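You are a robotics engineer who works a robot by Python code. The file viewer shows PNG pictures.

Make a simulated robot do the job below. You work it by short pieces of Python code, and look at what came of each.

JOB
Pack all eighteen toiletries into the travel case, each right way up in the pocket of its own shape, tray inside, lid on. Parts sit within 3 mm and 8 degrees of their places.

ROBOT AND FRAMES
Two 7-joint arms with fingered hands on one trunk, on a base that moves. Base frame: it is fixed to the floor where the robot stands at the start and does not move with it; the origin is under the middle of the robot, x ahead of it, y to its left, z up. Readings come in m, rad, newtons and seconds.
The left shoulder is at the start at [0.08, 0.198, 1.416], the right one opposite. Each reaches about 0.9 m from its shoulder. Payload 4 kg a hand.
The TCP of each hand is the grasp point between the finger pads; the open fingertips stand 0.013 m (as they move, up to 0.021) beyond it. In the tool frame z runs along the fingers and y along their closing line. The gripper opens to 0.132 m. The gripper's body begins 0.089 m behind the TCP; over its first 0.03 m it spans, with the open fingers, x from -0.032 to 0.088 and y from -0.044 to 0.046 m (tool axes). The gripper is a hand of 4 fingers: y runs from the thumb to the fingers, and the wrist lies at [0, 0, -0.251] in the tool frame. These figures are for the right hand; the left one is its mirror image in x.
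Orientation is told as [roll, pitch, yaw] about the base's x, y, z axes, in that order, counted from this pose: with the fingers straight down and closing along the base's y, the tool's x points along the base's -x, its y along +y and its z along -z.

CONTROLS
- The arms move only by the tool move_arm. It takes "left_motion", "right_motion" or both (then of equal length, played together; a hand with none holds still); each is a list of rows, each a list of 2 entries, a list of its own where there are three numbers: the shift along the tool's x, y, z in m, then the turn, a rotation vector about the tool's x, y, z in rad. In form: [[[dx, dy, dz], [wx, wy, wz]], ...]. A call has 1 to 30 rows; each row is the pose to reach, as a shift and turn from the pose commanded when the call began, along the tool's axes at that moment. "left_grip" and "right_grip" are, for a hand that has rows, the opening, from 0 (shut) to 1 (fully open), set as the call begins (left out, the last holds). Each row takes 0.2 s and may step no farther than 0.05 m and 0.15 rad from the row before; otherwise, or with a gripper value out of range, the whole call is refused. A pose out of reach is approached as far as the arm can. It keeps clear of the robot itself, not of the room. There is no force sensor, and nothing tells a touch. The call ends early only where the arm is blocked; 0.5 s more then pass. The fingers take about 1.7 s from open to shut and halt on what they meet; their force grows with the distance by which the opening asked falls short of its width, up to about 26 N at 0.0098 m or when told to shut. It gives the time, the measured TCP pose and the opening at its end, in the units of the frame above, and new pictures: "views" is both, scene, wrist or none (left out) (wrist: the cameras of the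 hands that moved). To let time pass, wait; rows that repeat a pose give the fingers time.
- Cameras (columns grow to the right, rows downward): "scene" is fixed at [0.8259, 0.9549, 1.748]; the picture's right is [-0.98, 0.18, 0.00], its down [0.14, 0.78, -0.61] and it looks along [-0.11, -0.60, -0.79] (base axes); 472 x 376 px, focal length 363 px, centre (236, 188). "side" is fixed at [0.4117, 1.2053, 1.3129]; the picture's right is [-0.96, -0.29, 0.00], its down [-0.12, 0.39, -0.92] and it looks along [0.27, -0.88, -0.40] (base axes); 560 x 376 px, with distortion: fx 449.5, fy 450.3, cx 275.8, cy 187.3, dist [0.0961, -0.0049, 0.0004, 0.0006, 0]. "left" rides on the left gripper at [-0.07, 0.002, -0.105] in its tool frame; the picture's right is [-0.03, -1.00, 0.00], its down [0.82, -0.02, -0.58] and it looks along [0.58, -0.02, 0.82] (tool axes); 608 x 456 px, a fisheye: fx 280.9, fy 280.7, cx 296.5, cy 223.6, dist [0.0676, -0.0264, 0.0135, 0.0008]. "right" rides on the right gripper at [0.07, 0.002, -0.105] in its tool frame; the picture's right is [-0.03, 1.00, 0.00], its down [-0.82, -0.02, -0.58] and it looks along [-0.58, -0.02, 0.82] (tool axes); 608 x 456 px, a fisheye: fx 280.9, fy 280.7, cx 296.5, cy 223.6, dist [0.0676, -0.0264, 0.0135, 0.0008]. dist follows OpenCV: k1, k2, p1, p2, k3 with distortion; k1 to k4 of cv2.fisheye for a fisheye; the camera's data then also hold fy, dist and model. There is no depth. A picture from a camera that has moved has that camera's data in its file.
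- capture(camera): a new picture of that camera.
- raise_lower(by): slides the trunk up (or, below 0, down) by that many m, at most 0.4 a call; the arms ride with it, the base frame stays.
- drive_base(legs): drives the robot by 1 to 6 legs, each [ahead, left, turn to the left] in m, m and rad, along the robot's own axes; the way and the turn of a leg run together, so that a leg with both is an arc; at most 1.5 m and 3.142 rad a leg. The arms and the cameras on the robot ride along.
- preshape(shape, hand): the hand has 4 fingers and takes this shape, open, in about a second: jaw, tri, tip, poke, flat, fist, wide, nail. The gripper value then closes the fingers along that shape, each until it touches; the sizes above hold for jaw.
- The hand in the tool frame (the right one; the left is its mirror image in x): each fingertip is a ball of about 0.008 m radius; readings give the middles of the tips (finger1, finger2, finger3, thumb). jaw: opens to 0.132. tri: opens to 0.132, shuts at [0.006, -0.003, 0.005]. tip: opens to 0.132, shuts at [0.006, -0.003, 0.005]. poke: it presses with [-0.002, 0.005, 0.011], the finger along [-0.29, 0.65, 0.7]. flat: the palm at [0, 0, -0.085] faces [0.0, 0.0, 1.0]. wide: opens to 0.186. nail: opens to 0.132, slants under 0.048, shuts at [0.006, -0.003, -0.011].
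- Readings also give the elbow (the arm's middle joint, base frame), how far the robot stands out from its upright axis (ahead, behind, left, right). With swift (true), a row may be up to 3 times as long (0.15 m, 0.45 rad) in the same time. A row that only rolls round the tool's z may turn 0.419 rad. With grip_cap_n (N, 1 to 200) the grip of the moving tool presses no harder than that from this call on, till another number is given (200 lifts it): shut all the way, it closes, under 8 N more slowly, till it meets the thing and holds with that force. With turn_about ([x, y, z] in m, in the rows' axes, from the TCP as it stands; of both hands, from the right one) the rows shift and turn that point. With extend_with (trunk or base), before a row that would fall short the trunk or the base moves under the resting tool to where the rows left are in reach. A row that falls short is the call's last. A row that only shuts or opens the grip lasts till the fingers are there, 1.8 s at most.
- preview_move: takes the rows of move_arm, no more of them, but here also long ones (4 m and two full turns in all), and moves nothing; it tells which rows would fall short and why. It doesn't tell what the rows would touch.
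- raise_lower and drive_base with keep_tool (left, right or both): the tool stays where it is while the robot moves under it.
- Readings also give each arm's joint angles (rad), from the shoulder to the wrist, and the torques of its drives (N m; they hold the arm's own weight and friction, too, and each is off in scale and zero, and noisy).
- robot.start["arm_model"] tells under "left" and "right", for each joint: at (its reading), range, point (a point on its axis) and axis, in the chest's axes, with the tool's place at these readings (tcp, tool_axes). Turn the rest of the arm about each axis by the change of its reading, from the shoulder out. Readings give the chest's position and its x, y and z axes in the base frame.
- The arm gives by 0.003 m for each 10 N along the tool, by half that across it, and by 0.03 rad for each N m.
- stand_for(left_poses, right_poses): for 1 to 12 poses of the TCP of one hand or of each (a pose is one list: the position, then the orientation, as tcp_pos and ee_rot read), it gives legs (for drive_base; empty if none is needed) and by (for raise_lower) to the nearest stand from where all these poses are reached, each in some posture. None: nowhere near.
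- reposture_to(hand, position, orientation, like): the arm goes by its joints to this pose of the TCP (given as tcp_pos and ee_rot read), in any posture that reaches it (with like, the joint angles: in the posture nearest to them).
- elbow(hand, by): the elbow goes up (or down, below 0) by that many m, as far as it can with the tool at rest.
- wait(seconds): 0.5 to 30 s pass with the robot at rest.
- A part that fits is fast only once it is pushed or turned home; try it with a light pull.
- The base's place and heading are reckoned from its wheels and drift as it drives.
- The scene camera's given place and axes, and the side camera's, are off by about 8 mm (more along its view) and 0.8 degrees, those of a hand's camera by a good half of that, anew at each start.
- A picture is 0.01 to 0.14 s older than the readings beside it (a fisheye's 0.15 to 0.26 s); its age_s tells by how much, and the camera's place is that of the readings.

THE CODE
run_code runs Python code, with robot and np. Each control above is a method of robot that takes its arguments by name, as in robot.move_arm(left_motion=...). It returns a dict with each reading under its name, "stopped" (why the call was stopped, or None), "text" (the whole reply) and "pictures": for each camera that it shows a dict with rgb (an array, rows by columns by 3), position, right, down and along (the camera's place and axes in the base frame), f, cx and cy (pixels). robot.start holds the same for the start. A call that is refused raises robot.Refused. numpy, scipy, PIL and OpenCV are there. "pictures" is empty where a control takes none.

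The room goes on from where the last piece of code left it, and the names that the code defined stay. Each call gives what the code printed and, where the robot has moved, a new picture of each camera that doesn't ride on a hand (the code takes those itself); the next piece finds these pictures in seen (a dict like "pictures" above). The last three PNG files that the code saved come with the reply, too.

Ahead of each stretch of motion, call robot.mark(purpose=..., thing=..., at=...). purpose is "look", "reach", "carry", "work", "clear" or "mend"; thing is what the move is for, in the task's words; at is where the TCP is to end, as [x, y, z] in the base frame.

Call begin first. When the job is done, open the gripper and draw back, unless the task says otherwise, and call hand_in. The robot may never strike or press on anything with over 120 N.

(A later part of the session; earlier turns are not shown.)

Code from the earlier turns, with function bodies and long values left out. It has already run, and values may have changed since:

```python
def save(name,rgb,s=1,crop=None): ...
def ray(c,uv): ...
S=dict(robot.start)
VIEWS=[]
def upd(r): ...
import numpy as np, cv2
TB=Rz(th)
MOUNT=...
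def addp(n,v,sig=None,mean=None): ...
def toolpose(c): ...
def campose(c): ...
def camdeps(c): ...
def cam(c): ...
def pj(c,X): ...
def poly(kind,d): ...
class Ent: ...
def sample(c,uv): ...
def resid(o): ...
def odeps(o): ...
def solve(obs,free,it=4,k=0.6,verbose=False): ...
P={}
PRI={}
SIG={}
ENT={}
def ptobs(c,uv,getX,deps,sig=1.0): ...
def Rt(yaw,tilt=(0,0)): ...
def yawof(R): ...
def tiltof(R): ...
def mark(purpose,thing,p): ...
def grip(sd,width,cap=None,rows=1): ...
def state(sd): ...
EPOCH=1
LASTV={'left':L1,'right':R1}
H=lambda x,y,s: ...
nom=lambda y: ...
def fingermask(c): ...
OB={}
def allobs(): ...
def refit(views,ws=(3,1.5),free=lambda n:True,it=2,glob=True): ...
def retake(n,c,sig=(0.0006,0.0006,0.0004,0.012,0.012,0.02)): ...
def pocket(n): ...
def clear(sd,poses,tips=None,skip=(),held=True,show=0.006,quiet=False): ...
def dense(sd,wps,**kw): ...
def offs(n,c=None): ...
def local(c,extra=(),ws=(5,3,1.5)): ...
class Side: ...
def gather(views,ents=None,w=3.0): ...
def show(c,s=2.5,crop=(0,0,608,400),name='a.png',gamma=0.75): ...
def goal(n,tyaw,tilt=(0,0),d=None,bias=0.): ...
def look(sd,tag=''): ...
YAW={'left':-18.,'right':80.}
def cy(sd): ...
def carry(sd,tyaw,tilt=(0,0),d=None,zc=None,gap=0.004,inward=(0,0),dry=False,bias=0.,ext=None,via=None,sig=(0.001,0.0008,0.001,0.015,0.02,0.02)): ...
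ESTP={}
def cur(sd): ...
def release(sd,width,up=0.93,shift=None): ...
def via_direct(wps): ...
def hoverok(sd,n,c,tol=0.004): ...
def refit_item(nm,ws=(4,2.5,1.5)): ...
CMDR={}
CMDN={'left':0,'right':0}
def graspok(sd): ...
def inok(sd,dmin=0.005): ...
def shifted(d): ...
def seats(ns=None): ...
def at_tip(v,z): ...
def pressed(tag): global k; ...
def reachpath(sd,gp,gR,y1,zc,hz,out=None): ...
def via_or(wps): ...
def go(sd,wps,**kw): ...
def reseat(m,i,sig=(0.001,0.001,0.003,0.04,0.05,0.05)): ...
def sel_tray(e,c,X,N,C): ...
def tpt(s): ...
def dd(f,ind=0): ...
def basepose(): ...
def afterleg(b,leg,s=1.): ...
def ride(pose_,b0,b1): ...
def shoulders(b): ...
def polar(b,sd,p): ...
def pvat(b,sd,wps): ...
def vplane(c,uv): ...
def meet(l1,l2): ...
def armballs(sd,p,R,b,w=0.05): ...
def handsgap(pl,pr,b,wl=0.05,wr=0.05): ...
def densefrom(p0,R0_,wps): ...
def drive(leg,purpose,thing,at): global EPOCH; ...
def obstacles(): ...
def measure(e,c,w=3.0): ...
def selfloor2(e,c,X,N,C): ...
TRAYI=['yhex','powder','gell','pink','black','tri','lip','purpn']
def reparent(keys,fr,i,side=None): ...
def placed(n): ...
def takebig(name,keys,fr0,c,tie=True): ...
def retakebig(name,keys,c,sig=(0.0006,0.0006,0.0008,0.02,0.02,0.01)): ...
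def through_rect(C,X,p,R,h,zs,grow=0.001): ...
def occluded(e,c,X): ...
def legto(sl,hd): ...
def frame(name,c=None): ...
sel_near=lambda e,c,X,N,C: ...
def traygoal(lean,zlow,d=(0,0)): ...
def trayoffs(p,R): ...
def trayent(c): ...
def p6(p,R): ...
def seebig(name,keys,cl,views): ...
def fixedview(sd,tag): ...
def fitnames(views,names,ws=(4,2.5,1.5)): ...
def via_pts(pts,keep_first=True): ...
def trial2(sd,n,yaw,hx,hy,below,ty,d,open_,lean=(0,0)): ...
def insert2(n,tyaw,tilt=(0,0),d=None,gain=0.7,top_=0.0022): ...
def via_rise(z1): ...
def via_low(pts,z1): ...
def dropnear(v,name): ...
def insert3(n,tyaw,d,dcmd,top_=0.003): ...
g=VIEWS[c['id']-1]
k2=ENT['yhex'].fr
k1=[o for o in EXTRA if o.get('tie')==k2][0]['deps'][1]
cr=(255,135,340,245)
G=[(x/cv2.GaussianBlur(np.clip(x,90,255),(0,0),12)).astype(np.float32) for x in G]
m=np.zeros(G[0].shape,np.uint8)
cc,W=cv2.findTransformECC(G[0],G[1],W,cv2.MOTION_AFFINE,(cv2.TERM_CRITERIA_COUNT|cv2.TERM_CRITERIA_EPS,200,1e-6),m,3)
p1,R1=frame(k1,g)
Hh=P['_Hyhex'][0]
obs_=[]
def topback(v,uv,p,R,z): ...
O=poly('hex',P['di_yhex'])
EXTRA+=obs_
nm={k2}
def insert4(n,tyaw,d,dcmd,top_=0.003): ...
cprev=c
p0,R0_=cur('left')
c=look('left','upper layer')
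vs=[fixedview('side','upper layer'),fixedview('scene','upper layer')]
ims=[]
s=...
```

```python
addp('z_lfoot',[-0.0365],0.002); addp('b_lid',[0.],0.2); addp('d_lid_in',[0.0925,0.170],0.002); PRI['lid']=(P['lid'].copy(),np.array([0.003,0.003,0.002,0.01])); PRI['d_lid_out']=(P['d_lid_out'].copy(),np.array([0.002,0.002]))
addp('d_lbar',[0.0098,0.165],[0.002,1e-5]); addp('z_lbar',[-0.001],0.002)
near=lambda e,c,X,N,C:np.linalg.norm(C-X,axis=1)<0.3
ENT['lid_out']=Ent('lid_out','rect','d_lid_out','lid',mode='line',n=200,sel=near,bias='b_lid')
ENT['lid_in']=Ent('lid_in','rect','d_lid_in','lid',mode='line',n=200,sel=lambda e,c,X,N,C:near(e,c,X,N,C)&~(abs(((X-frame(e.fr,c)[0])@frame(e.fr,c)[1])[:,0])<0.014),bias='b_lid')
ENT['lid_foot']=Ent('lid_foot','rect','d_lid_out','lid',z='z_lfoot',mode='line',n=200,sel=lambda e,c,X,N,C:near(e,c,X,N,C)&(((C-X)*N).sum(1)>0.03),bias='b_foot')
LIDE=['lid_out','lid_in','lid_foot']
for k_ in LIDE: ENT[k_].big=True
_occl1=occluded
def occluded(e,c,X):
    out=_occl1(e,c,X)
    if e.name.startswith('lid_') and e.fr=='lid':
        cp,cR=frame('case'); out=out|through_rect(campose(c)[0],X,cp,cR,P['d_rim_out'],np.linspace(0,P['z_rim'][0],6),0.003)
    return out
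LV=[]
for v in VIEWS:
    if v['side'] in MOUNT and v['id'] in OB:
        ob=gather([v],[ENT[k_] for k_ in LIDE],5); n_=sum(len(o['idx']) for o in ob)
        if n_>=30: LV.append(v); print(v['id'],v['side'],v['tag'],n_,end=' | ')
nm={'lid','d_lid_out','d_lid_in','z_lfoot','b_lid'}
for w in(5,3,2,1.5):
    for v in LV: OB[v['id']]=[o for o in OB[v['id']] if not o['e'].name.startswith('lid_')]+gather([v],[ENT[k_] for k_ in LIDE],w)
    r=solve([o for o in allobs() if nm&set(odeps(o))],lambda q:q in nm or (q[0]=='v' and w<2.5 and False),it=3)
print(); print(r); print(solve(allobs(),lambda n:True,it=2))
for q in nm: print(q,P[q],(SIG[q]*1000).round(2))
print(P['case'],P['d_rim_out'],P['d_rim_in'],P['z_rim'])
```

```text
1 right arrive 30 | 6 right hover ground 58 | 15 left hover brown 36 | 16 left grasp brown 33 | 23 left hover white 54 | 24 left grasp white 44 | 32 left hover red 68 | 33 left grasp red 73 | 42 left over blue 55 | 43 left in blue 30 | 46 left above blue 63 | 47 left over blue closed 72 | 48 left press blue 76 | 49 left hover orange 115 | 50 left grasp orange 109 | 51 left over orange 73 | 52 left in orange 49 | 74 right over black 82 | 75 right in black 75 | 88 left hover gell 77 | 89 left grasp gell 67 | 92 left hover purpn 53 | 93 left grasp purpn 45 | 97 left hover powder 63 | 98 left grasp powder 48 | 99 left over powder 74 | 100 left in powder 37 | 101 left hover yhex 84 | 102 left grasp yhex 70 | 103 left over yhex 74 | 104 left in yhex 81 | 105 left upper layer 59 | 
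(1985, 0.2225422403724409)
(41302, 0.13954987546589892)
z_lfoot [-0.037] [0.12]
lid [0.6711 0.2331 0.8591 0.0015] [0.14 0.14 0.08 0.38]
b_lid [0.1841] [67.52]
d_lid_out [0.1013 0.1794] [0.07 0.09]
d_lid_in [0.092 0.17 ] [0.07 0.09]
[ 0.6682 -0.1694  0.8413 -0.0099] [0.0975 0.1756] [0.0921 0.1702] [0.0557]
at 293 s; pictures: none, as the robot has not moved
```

```python
def zoom(v,crop,s,gam=0.6,pts=None):
    im=cv2.resize((255*(v['rgb'][crop[1]:crop[3],crop[0]:crop[2]]/255.)**gam).astype(np.uint8),None,fx=s,fy=s,interpolation=cv2.INTER_CUBIC)
    if pts is not None:
        for q in (pj(v,pts)-crop[:2]+.5)*s: cv2.circle(im,(int(q[0]),int(q[1])),1,(0,255,0),-1)
    return im
lp,lR=frame('lid'); a_,b_=P['d_lid_out']
def ruler(su,sv): return np.array([lp+lR@[su*(a_-t),sv*b_,-0.037] for t in np.arange(0,0.0101,0.002)]+[lp+lR@[su*(a_-0.0093),sv*b_,-t] for t in np.arange(0,0.0371,0.005)])
save('a.png',np.hstack([zoom(VIEWS[102],(375,60,470,145),8,0.5,ruler(1,-1)),zoom(VIEWS[75],(430,70,525,155),8,0.5,ruler(-1,-1))]))
save('b.png',np.hstack([zoom(VIEWS[74],(480,170,608,310),5),zoom(VIEWS[88],(490,230,608,370),5)]))
save('c.png',zoom(VIEWS[49],(0,0,608,400),2.5,0.65))
```

```text
at 293 s; pictures: a.png, b.png, c.png
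```

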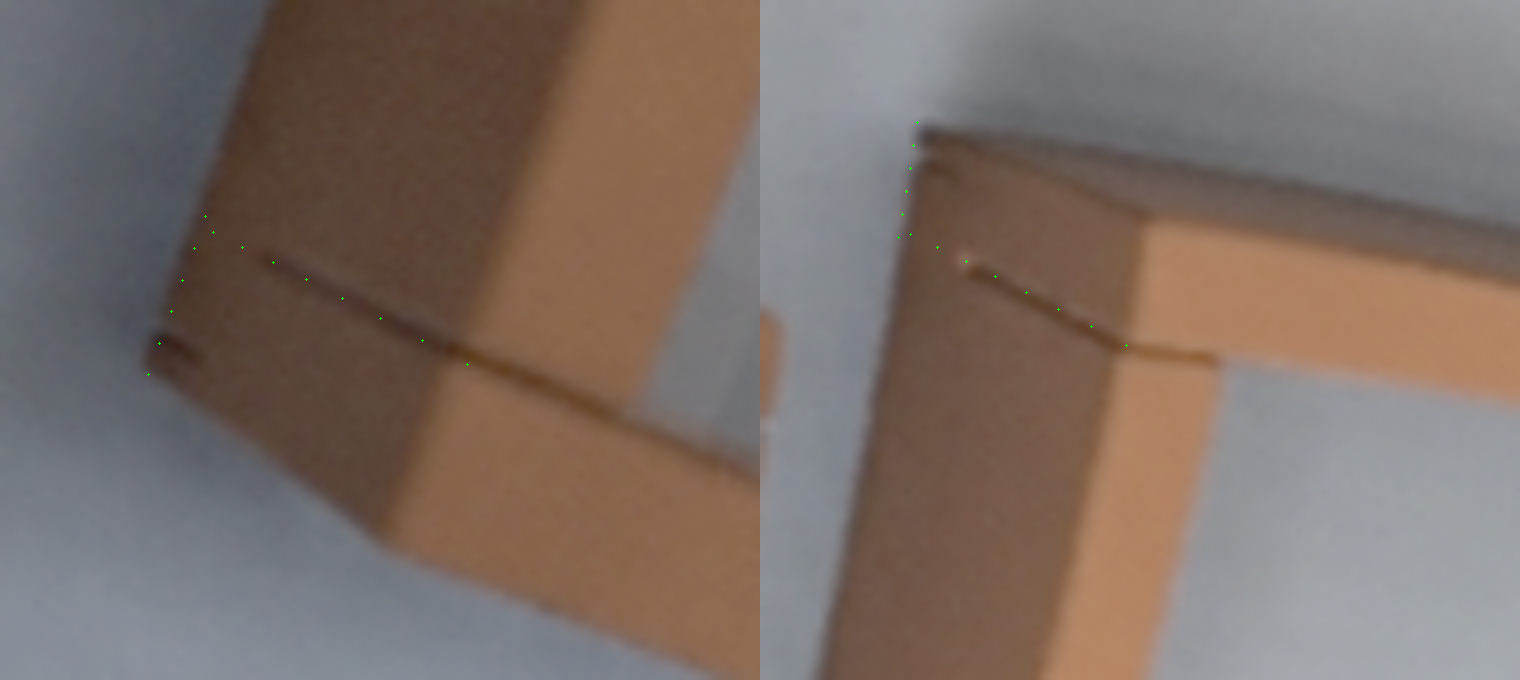

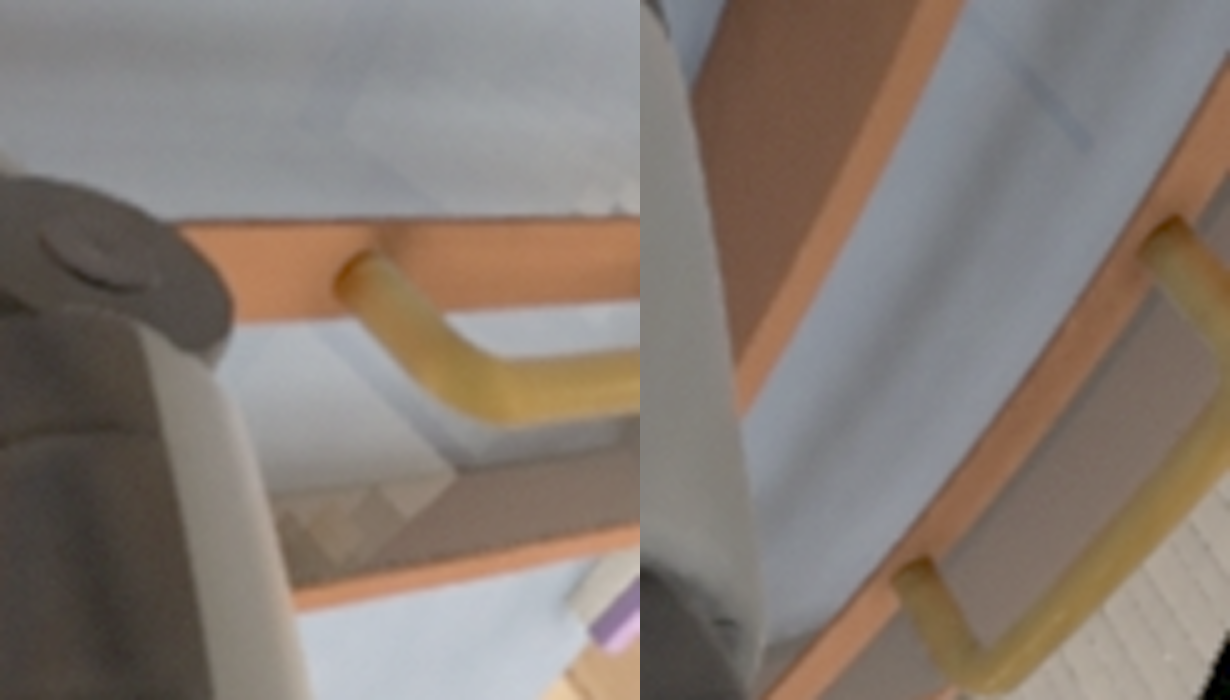

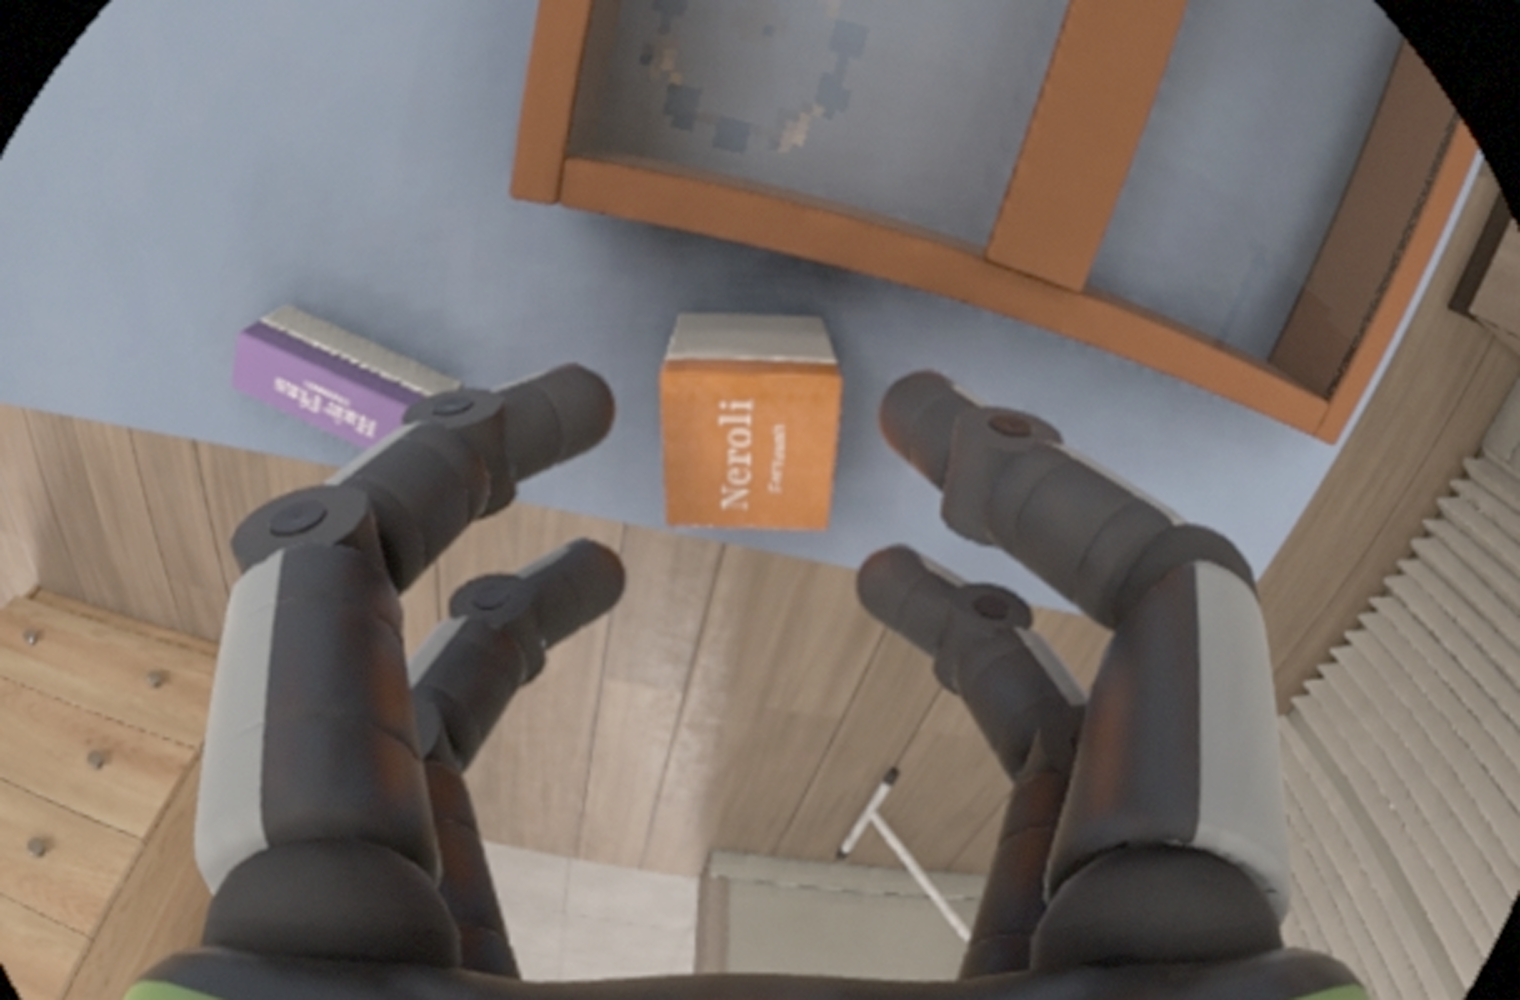

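```python
def onlidplane(v,uv):
    kk=cam(v); d=ray(kk,uv)[0]; Cl=(kk['position']-lp)@lR; dl=d@lR; t=-Cl[0]/dl[0]; return (Cl+dl*t),t
for vid,cr,pts in((74,(480,170),[(362,277),(490,393),(600,385),(600,355),(600,417)]),(88,(490,230),[(528,238),(273,572),(350,672),(460,545),(442,533),(478,560)])):
    for q in pts: X_,t=onlidplane(VIEWS[vid],np.array(H(*q,5))+cr); print(vid,q,(X_*1000).round(1),round(t,3))
b1=basepose(); print(shoulders(b1))
for sl in((0.25,0.07),(0.27,0.06)):
    LEG=legto(sl,np.degrees(np.arctan2(b1[1][1,0],b1[1][0,0]))); b2=afterleg(b1,LEG); print(LEG,b2[0],TB@b2[0])
    cp,cR=frame('case'); print(polar(b2,'left',lp),polar(b2,'left',cp),polar(b2,'left',[0.67,sl[1]-0.18]),'right rides to',ride(cur('right'),b1,b2)[0])
    here=cur('left')[0]
    print(pvat(b2,'left',[(here,Rt(-118)),(np.r_[lp[:2],0.93],Rt(-90)),(np.r_[lp[:2],0.885],Rt(-90)),(np.r_[lp[:2],0.96],Rt(-90)),(np.array([0.685,0.1,1.0]),Rt(-90)),(np.r_[cp[:2],1.0],Rt(-90)),(np.r_[cp[:2],0.95],Rt(-90))]))
print(S['trunk travel left (down, up)'])
```

```text
74 (362, 277) [  0.  -53.3   3. ] 0.298
74 (490, 393) [  0.  -48.7  35.8] 0.286
74 (600, 385) [ -0.  -14.5  36.8] 0.314
74 (600, 355) [ 0.  -5.  29.1] 0.325
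74 (600, 417) [  0.  -23.9  44.6] 0.303
88 (528, 238) [  0.  -56.6   4.5] 0.326
88 (273, 572) [ 0.  54.1  3.9] 0.394
88 (350, 672) [ 0.  47.9 35.5] 0.382
88 (460, 545) [ 0.   1.3 33.3] 0.351
88 (442, 533) [ 0.   3.7 28.6] 0.354
88 (478, 560) [ 0.  -0.5 38.4] 0.349
{'left': array([0.477 , 0.1946]), 'right': array([ 0.3187, -0.1683])}
[-0.1582408378324327, -0.20500789146801862, 0.0] [ 0.0975 -0.0795  0.    ] [ 0.1176 -0.0447  0.    ]
(0.452, 44.7) (0.482, -6.2) (0.457, 0.4) right rides to [ 0.3519 -0.6952  0.9651]
every row is in reach
[-0.13591072152507244, -0.20617660920286812, 0.0] [ 0.1175 -0.0895  0.    ] [ 0.1397 -0.0478  0.    ]
(0.437, 46.9) (0.46, -6.4) (0.439, -0.7) right rides to [ 0.3719 -0.7052  0.9651]
every row is in reach
[-0.827, 0.013]
at 293 s; pictures: scene, side
```

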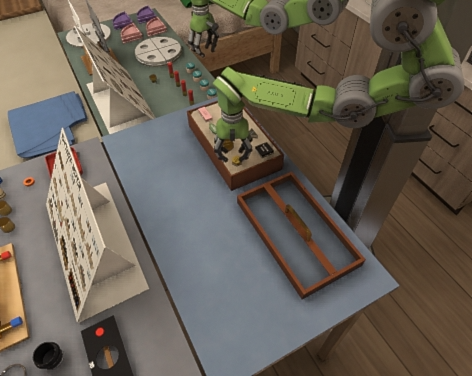

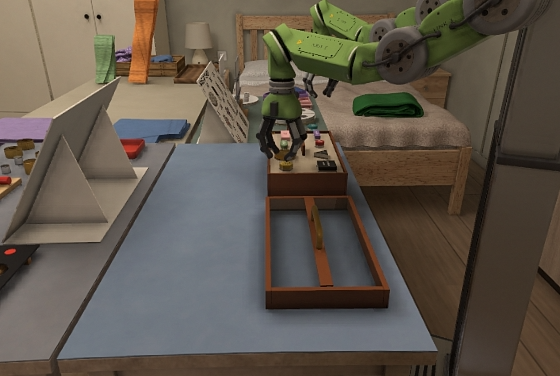

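```python
LEG=legto((0.255,0.068),np.degrees(np.arctan2(b1[1][1,0],b1[1][0,0]))); LEG[2]=0.0; print(LEG)
gpl=lp+[0,0,0.0345+0.004]; mark('reach','lid handle',gpl)
r=upd(robot.drive_base(legs=[LEG],keep_tool='left')); e0=P['ep%d'%EPOCH].copy(); EPOCH+=1; addp('ep%d'%EPOCH,e0,[0.006,0.006,0.0005,0.001,0.001,0.008])
for k_ in('left','right'): LASTV[k_]=None; ESTP[k_]=None; CMDR.pop(k_,None); CMDN[k_]=0
print(r['stopped'],r['t'],r['robot x, y, heading'],r['trunk travel left (down, up)'])
c=look('left','after drive lid'); print(local(c,('ep4',),ws=(8,5,3,1.5))); print(P['ep4'],P['ep3'],P['v%d'%c['id']]); state('left'); state('right'); show(c,2.5); b2=basepose(); print(shoulders(b2))
```

```text
[-0.15285823556657693, -0.2048417813967452, 0.0]
None 298.3 [0.1257, -0.0456, -0.09] [-0.823, 0.017]
(262, 0.17229818138168934)
[-0.0027 -0.0013 -0.0001  0.0007 -0.0007  0.0021] [ 0.0011  0.0002 -0.0002  0.0004 -0.0005  0.0018] [-0.0001 -0.      0.0001  0.0011 -0.0004  0.    ]
left t 298.3 p [ 0.7309 -0.0428  0.9329] yaw -117.76 tilt [-0. -0.] w 0.0309 q [0.19, 0.072, 1.063, 0.483, 0.651, -1.976, 0.387]
   tips [[-0.0183, 0.024, 0.0043], [0.018, 0.0228, 0.0051], [0.0181, -0.023, 0.0041], [-0.0176, -0.0228, 0.0048]]
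right t 298.3 p [ 0.3562 -0.6975  0.9638] yaw -75.29 tilt [0.3  0.09] w 0.0328 q [0.586, 0.103, 0.817, 0.915, 2.286, 2.325, 1.028]
   tips [[0.0182, 0.0251, 0.0051], [-0.0174, 0.0238, 0.0054], [-0.0177, -0.0247, 0.0047], [0.0184, -0.0246, 0.0052]]
{'left': array([0.2551, 0.065 ]), 'right': array([ 0.0976, -0.2983])}
at 298 s; pictures: scene, side, a.png
```

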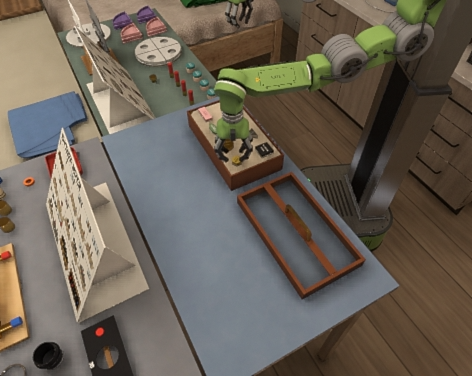

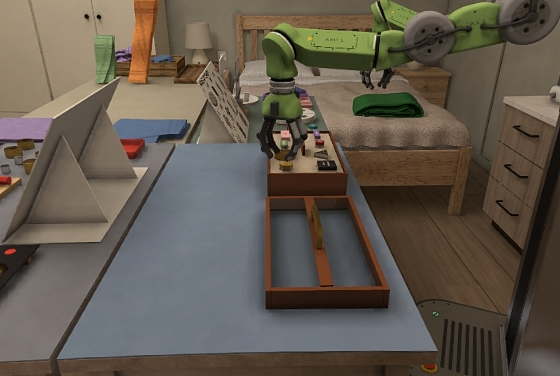

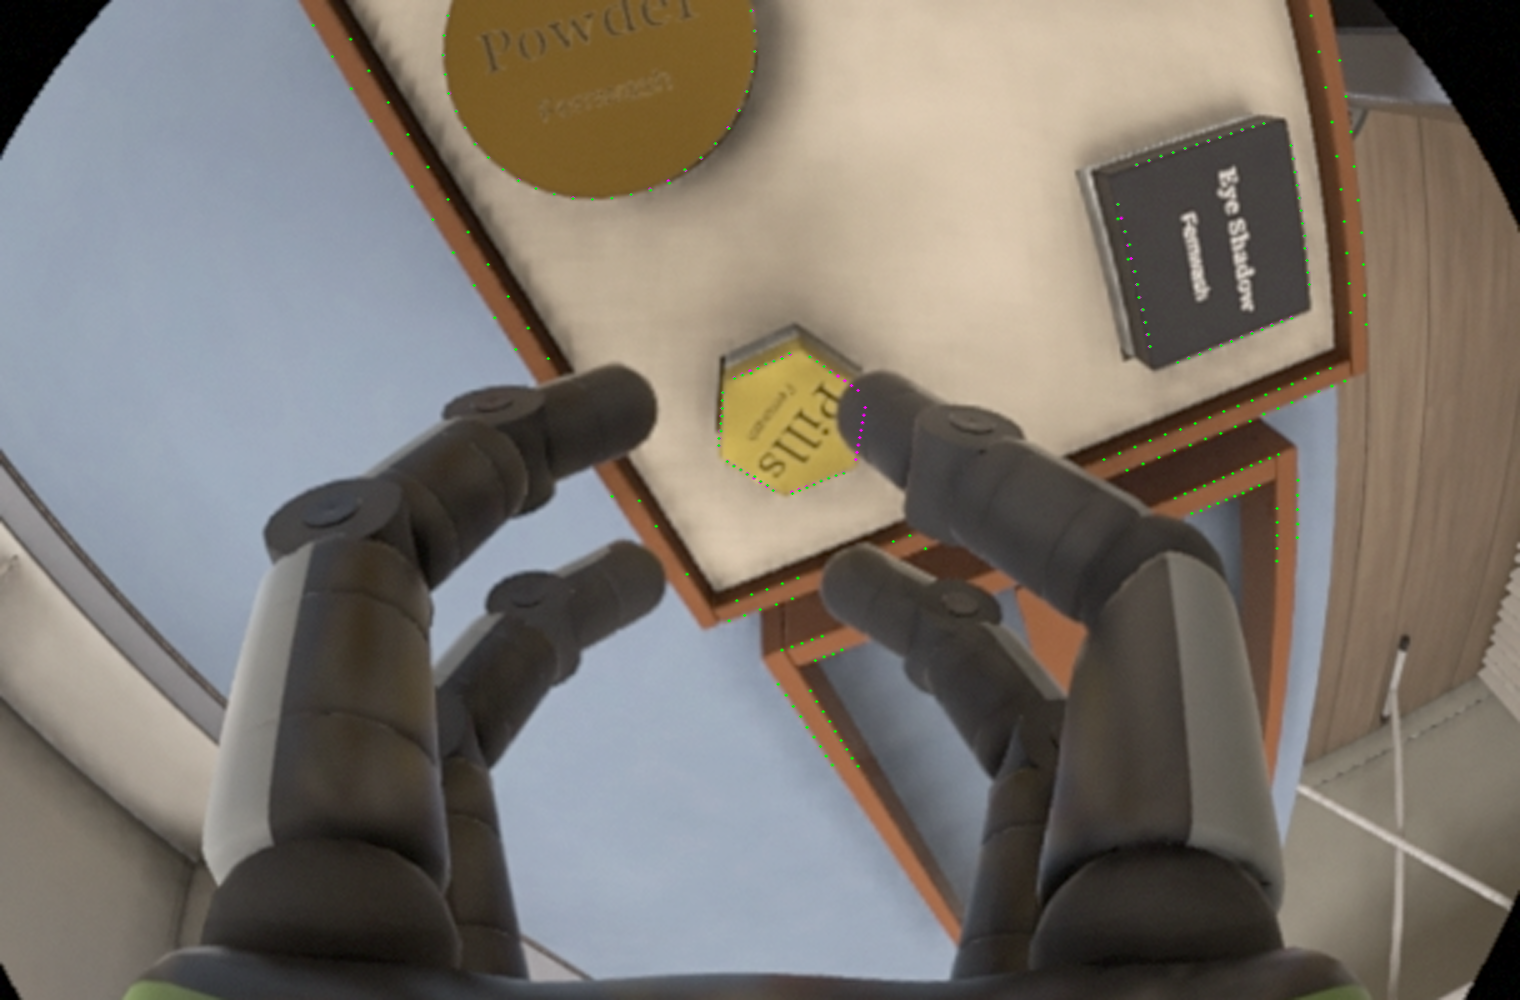

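```python
lp,lR=frame('lid'); ly=np.degrees(P['lid'][3])-90; gpl=lp+[0,0,0.0345+0.004]
wl=[(gpl+[0,0,0.036],Rt(ly)),(gpl+[0,0,0.026],Rt(ly))]
clear('left',dense('left',wl),nom(0.008+0.015),held=False,show=0.015)
go('left',wl,vend=0.006,hold=1,blend=0.01); YAW['left']=ly
c=look('left','hover lid'); local(c,('ep4',)); print(refit([c],(1.5,),it=1)); state('left'); show(c,2.5); save('b.png',zoom(c,(240,60,360,300),4,0.7))
```

```text
clearance mm {'yhex': 14.5}
(41680, 0.13978270828083741)
left t 300.9 p [0.6716 0.2345 0.9235] yaw -89.76 tilt [-0.16 -0.2 ] w 0.0309 q [0.801, -0.138, 1.189, 0.576, 0.663, -1.99, 0.272]
   tips [[-0.0183, 0.024, 0.0043], [0.018, 0.0228, 0.0051], [0.0181, -0.023, 0.0041], [-0.0176, -0.0228, 0.0048]]
at 301 s; pictures: scene, side, a.png, b.png
```

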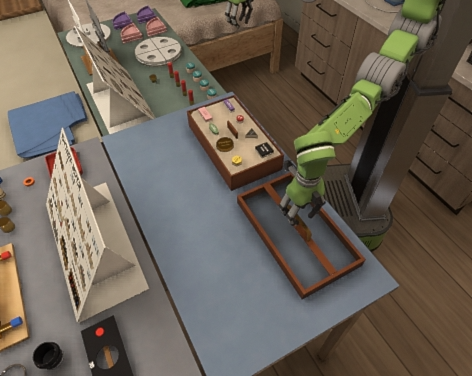

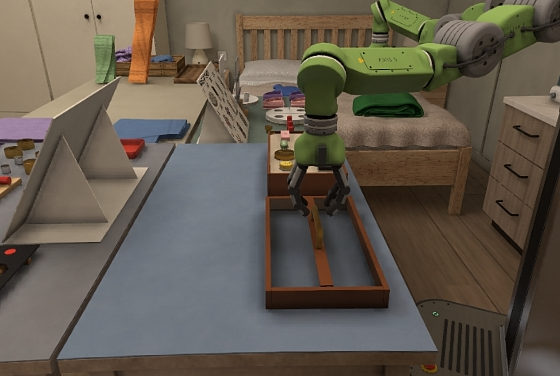

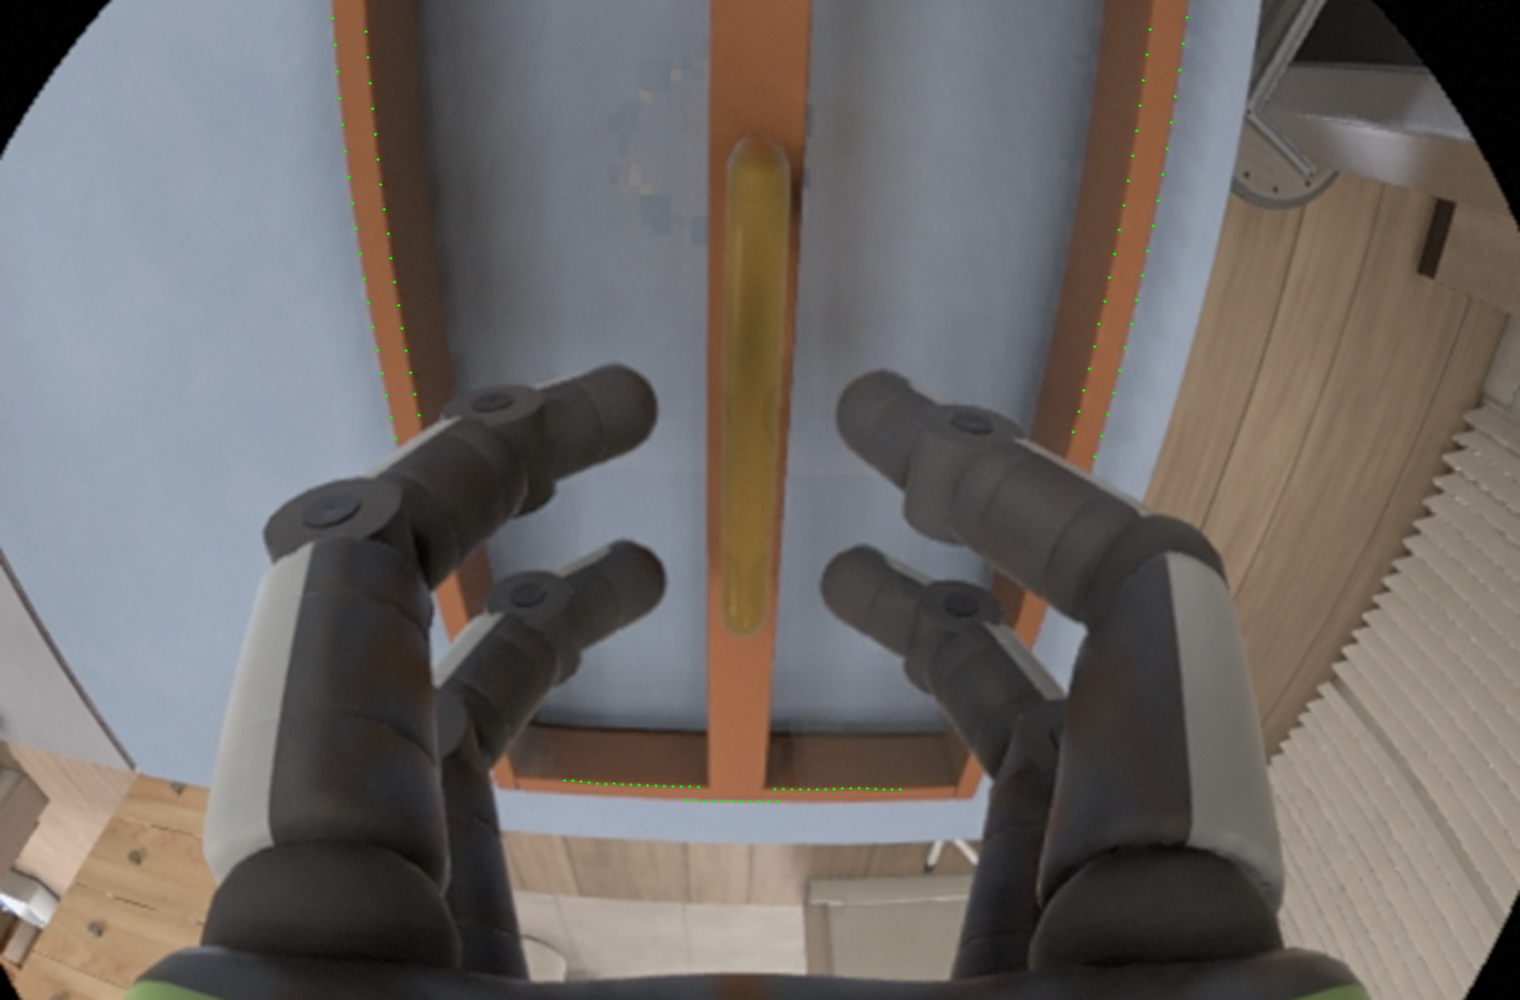

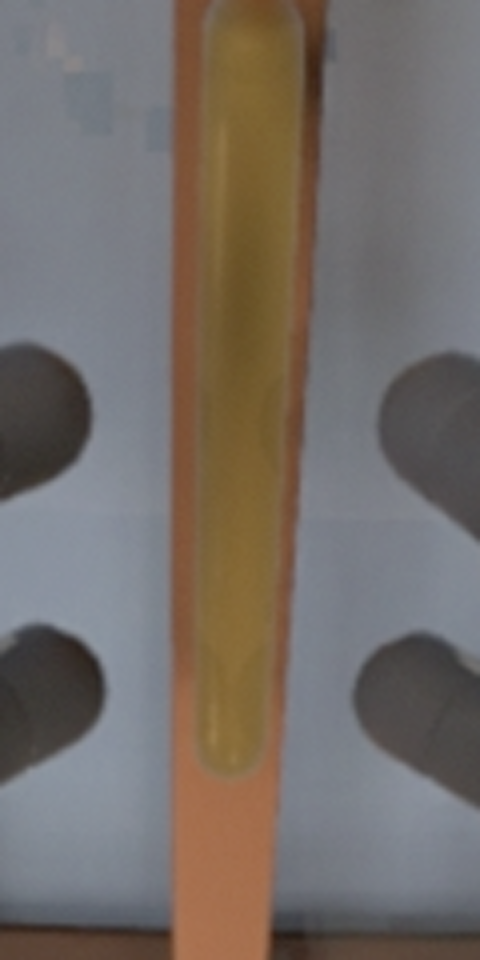

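```python
addp('d_bar',[0.0,0.0345,0.0052],[0.001,0.004,0.002])
def barpt(v,y,sg,fr='lid'):
    p,R=frame(fr,v); u0,h,r=P['d_bar']; C=(campose(v)[0]-p)@R; d=np.array([C[0]-u0,C[2]-h]); D=np.linalg.norm(d); d/=D; t=np.array([-d[1],d[0]])*sg
    n=t*np.sqrt(1-(r/D)**2)+d*r/D; return p+R@np.array([u0+r*n[0],y,h+r*n[1]])
def barobs(v,w=3,fr='lid'):
    out=[]; m=fingermask(v)
    for y in np.linspace(-0.036,0.036,9):
        for sg in(1,-1):
            q=pj(v,barpt(v,y,sg,fr))[0]; q2=pj(v,barpt(v,y+0.002,sg,fr))[0]; qo=pj(v,barpt(v,y,-sg,fr))[0]; t=(q2-q)/np.linalg.norm(q2-q); n=np.array([-t[1],t[0]]); n*=np.sign(n@(q-qo))
            if not(5<q[0]<603 and 5<q[1]<400) or m[int(q[1]),int(q[0])]: continue
            ts=np.arange(-w-1,w+1.01,0.25); I=np.mean([sample(v,(q+t*a_+ts[:,None]*n)[None])[0] for a_ in(-1,0,1)],0); f=(I[:,1]-I[:,2])/(I.sum(1)+1)*3
            if f[:4].mean()-f[-4:].mean()<0.08: continue
            mid=(f[:4].mean()+f[-4:].mean())/2; j=np.where((f[:-1]>mid)&(f[1:]<=mid))[0]
            if len(j)!=1: continue
            j=j[0]; mq=q+n*(ts[j]+0.25*(f[j]-mid)/(f[j]-f[j+1]))
            out.append(dict(fn=lambda y=y,sg=sg,mq=mq,n=n:np.array([(pj(v,barpt(v,y,sg,fr))[0]-mq)@n]),deps=['d_bar',fr]+camdeps(v),sig=0.6,k=0.8,c=v))
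    return out
BV=[v for v in VIEWS if v['side'] in MOUNT and v['id'] in OB and np.linalg.norm(campose(v)[0]-lp)<0.42]
for w in(3,2,2):
    ob=[o for v in BV for o in barobs(v,w)]; solve(ob,lambda q:q=='d_bar',it=3); print(len(ob),P['d_bar'],SIG['d_bar'])
for v in BV:
    r_=[resid(o)[0] for o in ob if o['c'] is v]
    if r_: print(v['id'],v['tag'],len(r_),np.round(np.mean(r_),2),np.round(np.std(r_),2),end=' | ')
```

```text
115 [-0.0003  0.0362  0.005 ] [0.0001 0.0001 0.0001]
105 [-0.0003  0.0365  0.005 ] [0.0001 0.0001 0.    ]
105 [-0.0003  0.0366  0.005 ] [0.0001 0.0001 0.    ]
0 arrive 18 -0.18 0.17 | 1 arrive 1 -0.54 0.0 | 15 hover brown 8 -0.36 0.31 | 42 over blue 6 0.45 0.23 | 43 in blue 1 0.02 0.0 | 44 released blue 1 0.96 0.0 | 45 released blue 2 2 0.22 0.13 | 46 above blue 12 0.45 0.49 | 74 over black 7 -0.12 0.18 | 75 in black 4 0.17 0.13 | 88 hover gell 15 0.01 0.13 | 89 grasp gell 2 0.1 0.05 | 92 hover purpn 9 -0.02 0.08 | 93 grasp purpn 1 0.04 0.0 | 109 hover lid 18 0.03 0.21 |
at 301 s; pictures: none, as the robot has not moved
```

```python
EXTRA+=[o for o in ob if o['c']['id'] in(74,75,88,92,109)]
lp,lR=frame('lid'); ly=np.degrees(P['lid'][3])-90; gpl=lp+[0,0,P['d_bar'][1]+0.0035]
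go('left',[(gpl,Rt(ly))],vend=0.005); grip('left',0,cap=200)
c=look('left','grasp lid')
addp('d_lbar',[0.0122,0.165],[0.002,1e-5]); 
k=takebig('lid',LIDE,'lid',c); print(local(c,(k,))); state('left'); print(P[k],SIG[k]); print(frame(k,c)[0]-lp,gpl); show(c,2.5); print(S['left_joint torques'])
```

```text
(136, 0.17444361886954124)
left t 303.5 p [0.6705 0.2327 0.8996] yaw -90.20 tilt [0.09 0.29] w 0.0067 q [0.794, -0.113, 1.119, 0.567, 0.62, -1.92, 0.236]
   tips [[-0.0175, 0.0109, 0.0049], [0.0176, 0.0109, 0.0054], [0.0174, -0.0109, 0.0055], [-0.0179, -0.011, 0.0049]]
[-0.0004  0.0006  0.0404  0.0047  0.0002  1.5783] [0.0007 0.0001 0.0001 0.0018 0.0019 0.0014]
[-0.0003 -0.0007  0.0001] [0.6711 0.2331 0.8991]
[0.56, 14.45, 15.99, 6.65, -0.05, -0.04, 0.07]
at 303 s; pictures: scene, side, a.png
```

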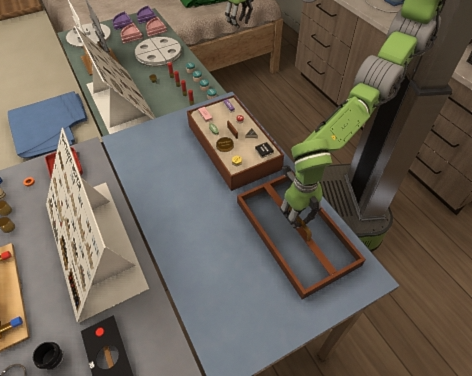

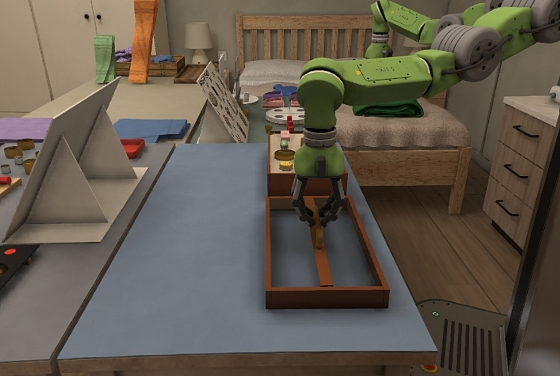

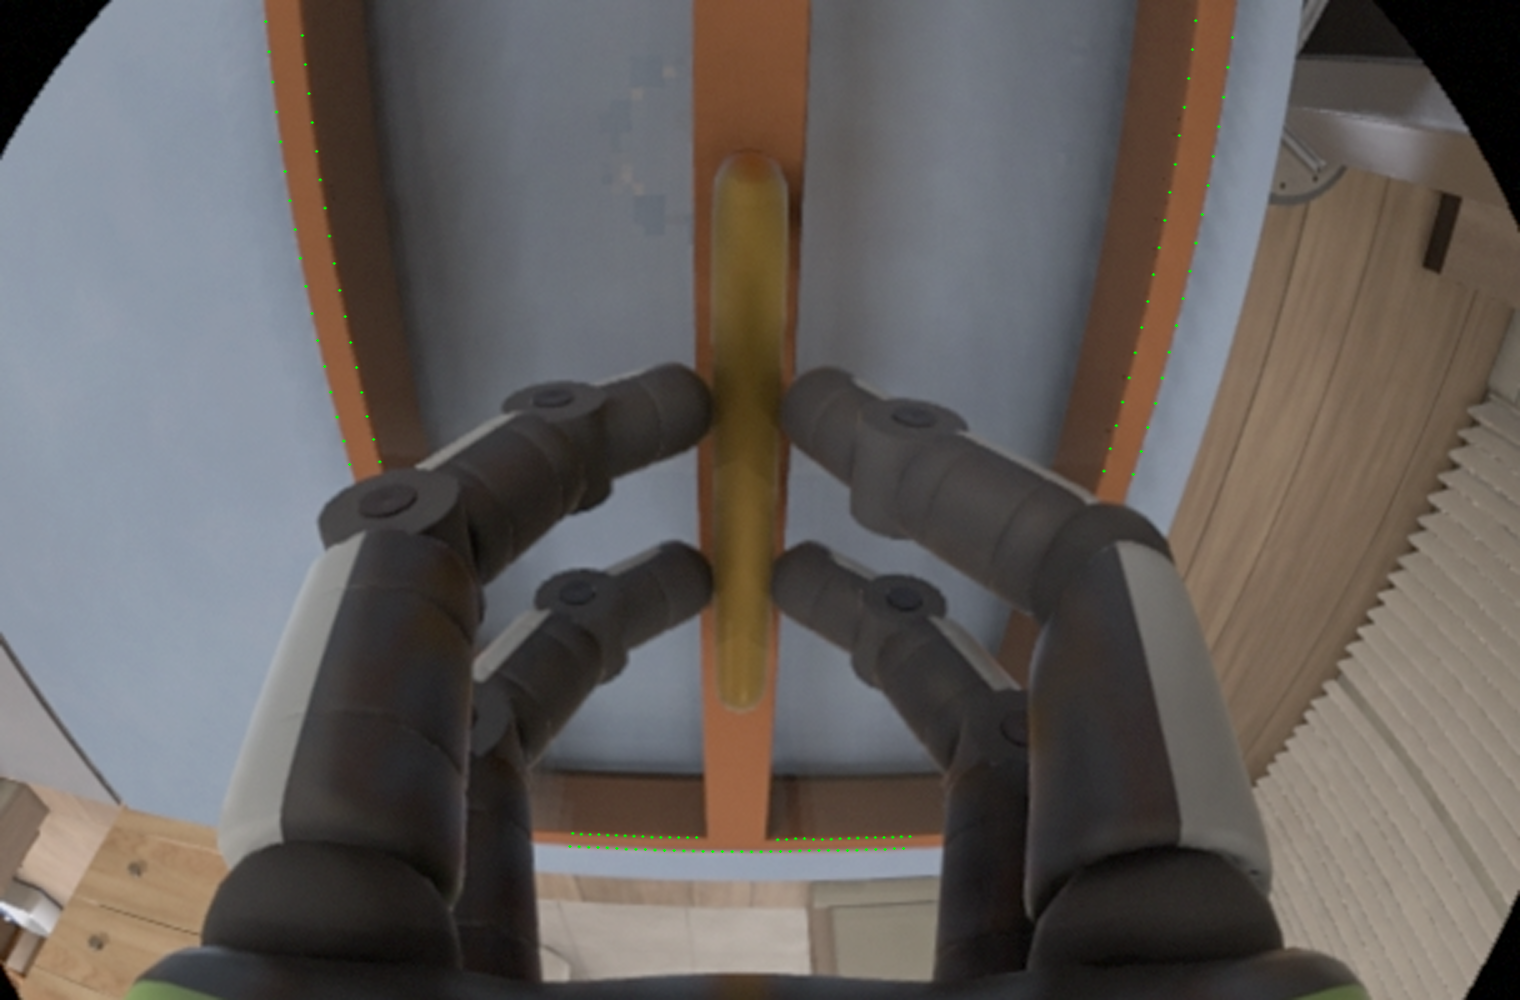

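```python
hv=VIEWS[109]; cg=c
def enh(v,crop,s):
    x=v['img'][crop[1]:crop[3],crop[0]:crop[2]]; x=np.clip((x-40)/(175-40),0,1)*255
    return cv2.resize(x.astype(np.uint8),None,fx=s,fy=s,interpolation=cv2.INTER_CUBIC)
save('a.png',np.vstack([np.hstack([enh(hv,(280,45,325,85),12),enh(cg,(280,45,325,85),12)]),np.hstack([enh(hv,(275,228,320,268),12),enh(cg,(275,258,320,298),12)])]))
```

```text
at 303 s; pictures: a.png
```

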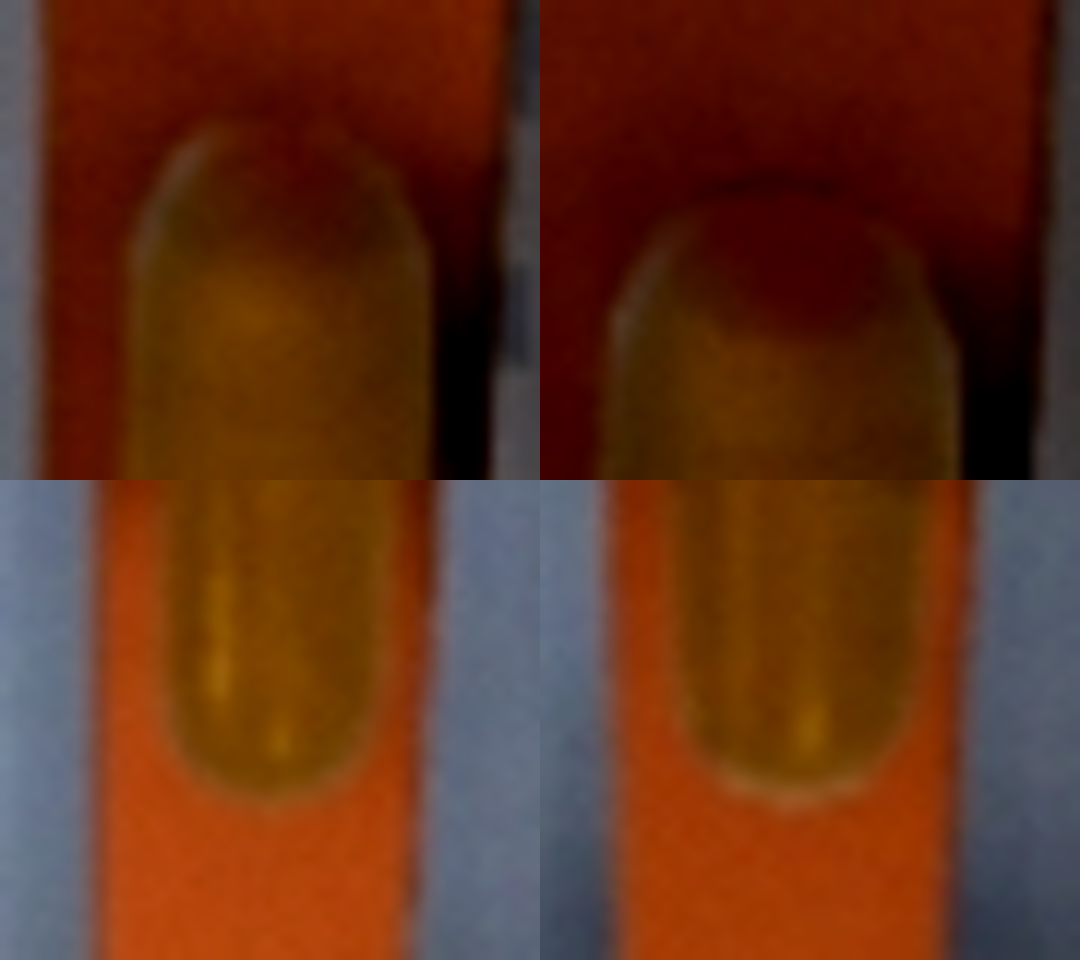

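```python
addp('d_hend',[-0.059,0.055],0.005)
def endobs(v,fr,near_,far_):
    out=[]
    for j,uv,z,sg in((0,near_,0.001,0.5),(1,far_,0.0395,0.5)):
        if uv is None: continue
        def fn(j=j,uv=uv,z=z):
            p,R=frame(fr,v); return np.array([pj(v,p+R@[0,P['d_hend'][j],z])[0,1]-uv[1]])
        out.append(dict(fn=fn,deps=['d_hend',fr]+camdeps(v),sig=sg,k=2))
    return out
EXTRA+=endobs(hv,'lid',np.array(H(280,112,12))+(280,45),np.array(H(272,328,12))+(275,228))+endobs(cg,k,np.array(H(238,190,12))+(280,45),np.array(H(255,328,12))+(275,258))
print(solve(allobs(),lambda n:True,it=2)); print(P[k],SIG[k],P['d_hend'],P['v%d'%cg['id']],frame(k,cg)[0]-frame('lid')[0])
cp,cR=frame('case'); ZR=cp[2]+P['z_rim'][0]; ZH=P['tray2'][2]+P['d_th'][2]; print('rim',ZR,'tray handle top',ZH,P['d_th'])
p0,R0_=cur('left'); zc=ZH+0.014+0.037+P[k][2]; print(zc)
mark('carry','lid',np.r_[cp[:2],ZR+0.0275+P[k][2]])
go('left',[(np.r_[p0[:2],zc],R0_)],vmax=0.03,acc=0.01,vend=0.006,hold=1)
c=look('left','lid lifted'); k=retakebig('lid',LIDE,c); print(local(c,(k,))); state('left'); print(P[k],SIG[k]); print(frame(k,c)); show(c,2.5); print(S['left_joint torques'])
save('b.png',np.vstack([np.hstack([enh(cg,(280,45,325,85),12),enh(c,(280,45,325,85),12)]),np.hstack([enh(cg,(275,258,320,298),12),enh(c,(275,258,320,298),12)])]))
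```

```text
(41816, 0.13982455998599233)
[ 0.0006  0.0006  0.0405  0.0046 -0.0023  1.5786] [0.0005 0.0002 0.0002 0.0019 0.0013 0.0014] [-0.0605  0.0533] [-0.     -0.     -0.0001  0.0001 -0.     -0.    ] [-0.0003  0.0005  0.0001]
rim 0.8969803227781499 tray handle top 0.9187226431132475 [0.0036 0.0343 0.0282]
1.01022521446176
(136, 0.19300698601926453)
left t 306.2 p [0.6703 0.2321 1.0092] yaw -90.19 tilt [0.08 0.38] w 0.0067 q [0.794, -0.176, 1.428, 0.55, 0.822, -2.272, 0.436]
   tips [[-0.0182, 0.0095, 0.0053], [0.0183, 0.0097, 0.0044], [0.0179, -0.0111, 0.0033], [-0.0179, -0.011, 0.0049]]
[ 0.0003 -0.0002  0.0407 -0.0008 -0.0023  1.5852] [0.0005 0.0001 0.0001 0.0019 0.0014 0.0014]
(array([0.6699, 0.2324, 0.9685]), array([[ 0.9999, -0.0111,  0.0075],
       [ 0.0111,  0.9999,  0.0009],
       [-0.0075, -0.0008,  1.    ]]))
[0.24, 15.94, 19.92, 8.67, 0.01, 0.05, 0.13]
at 306 s; pictures: scene, side, a.png, b.png
```

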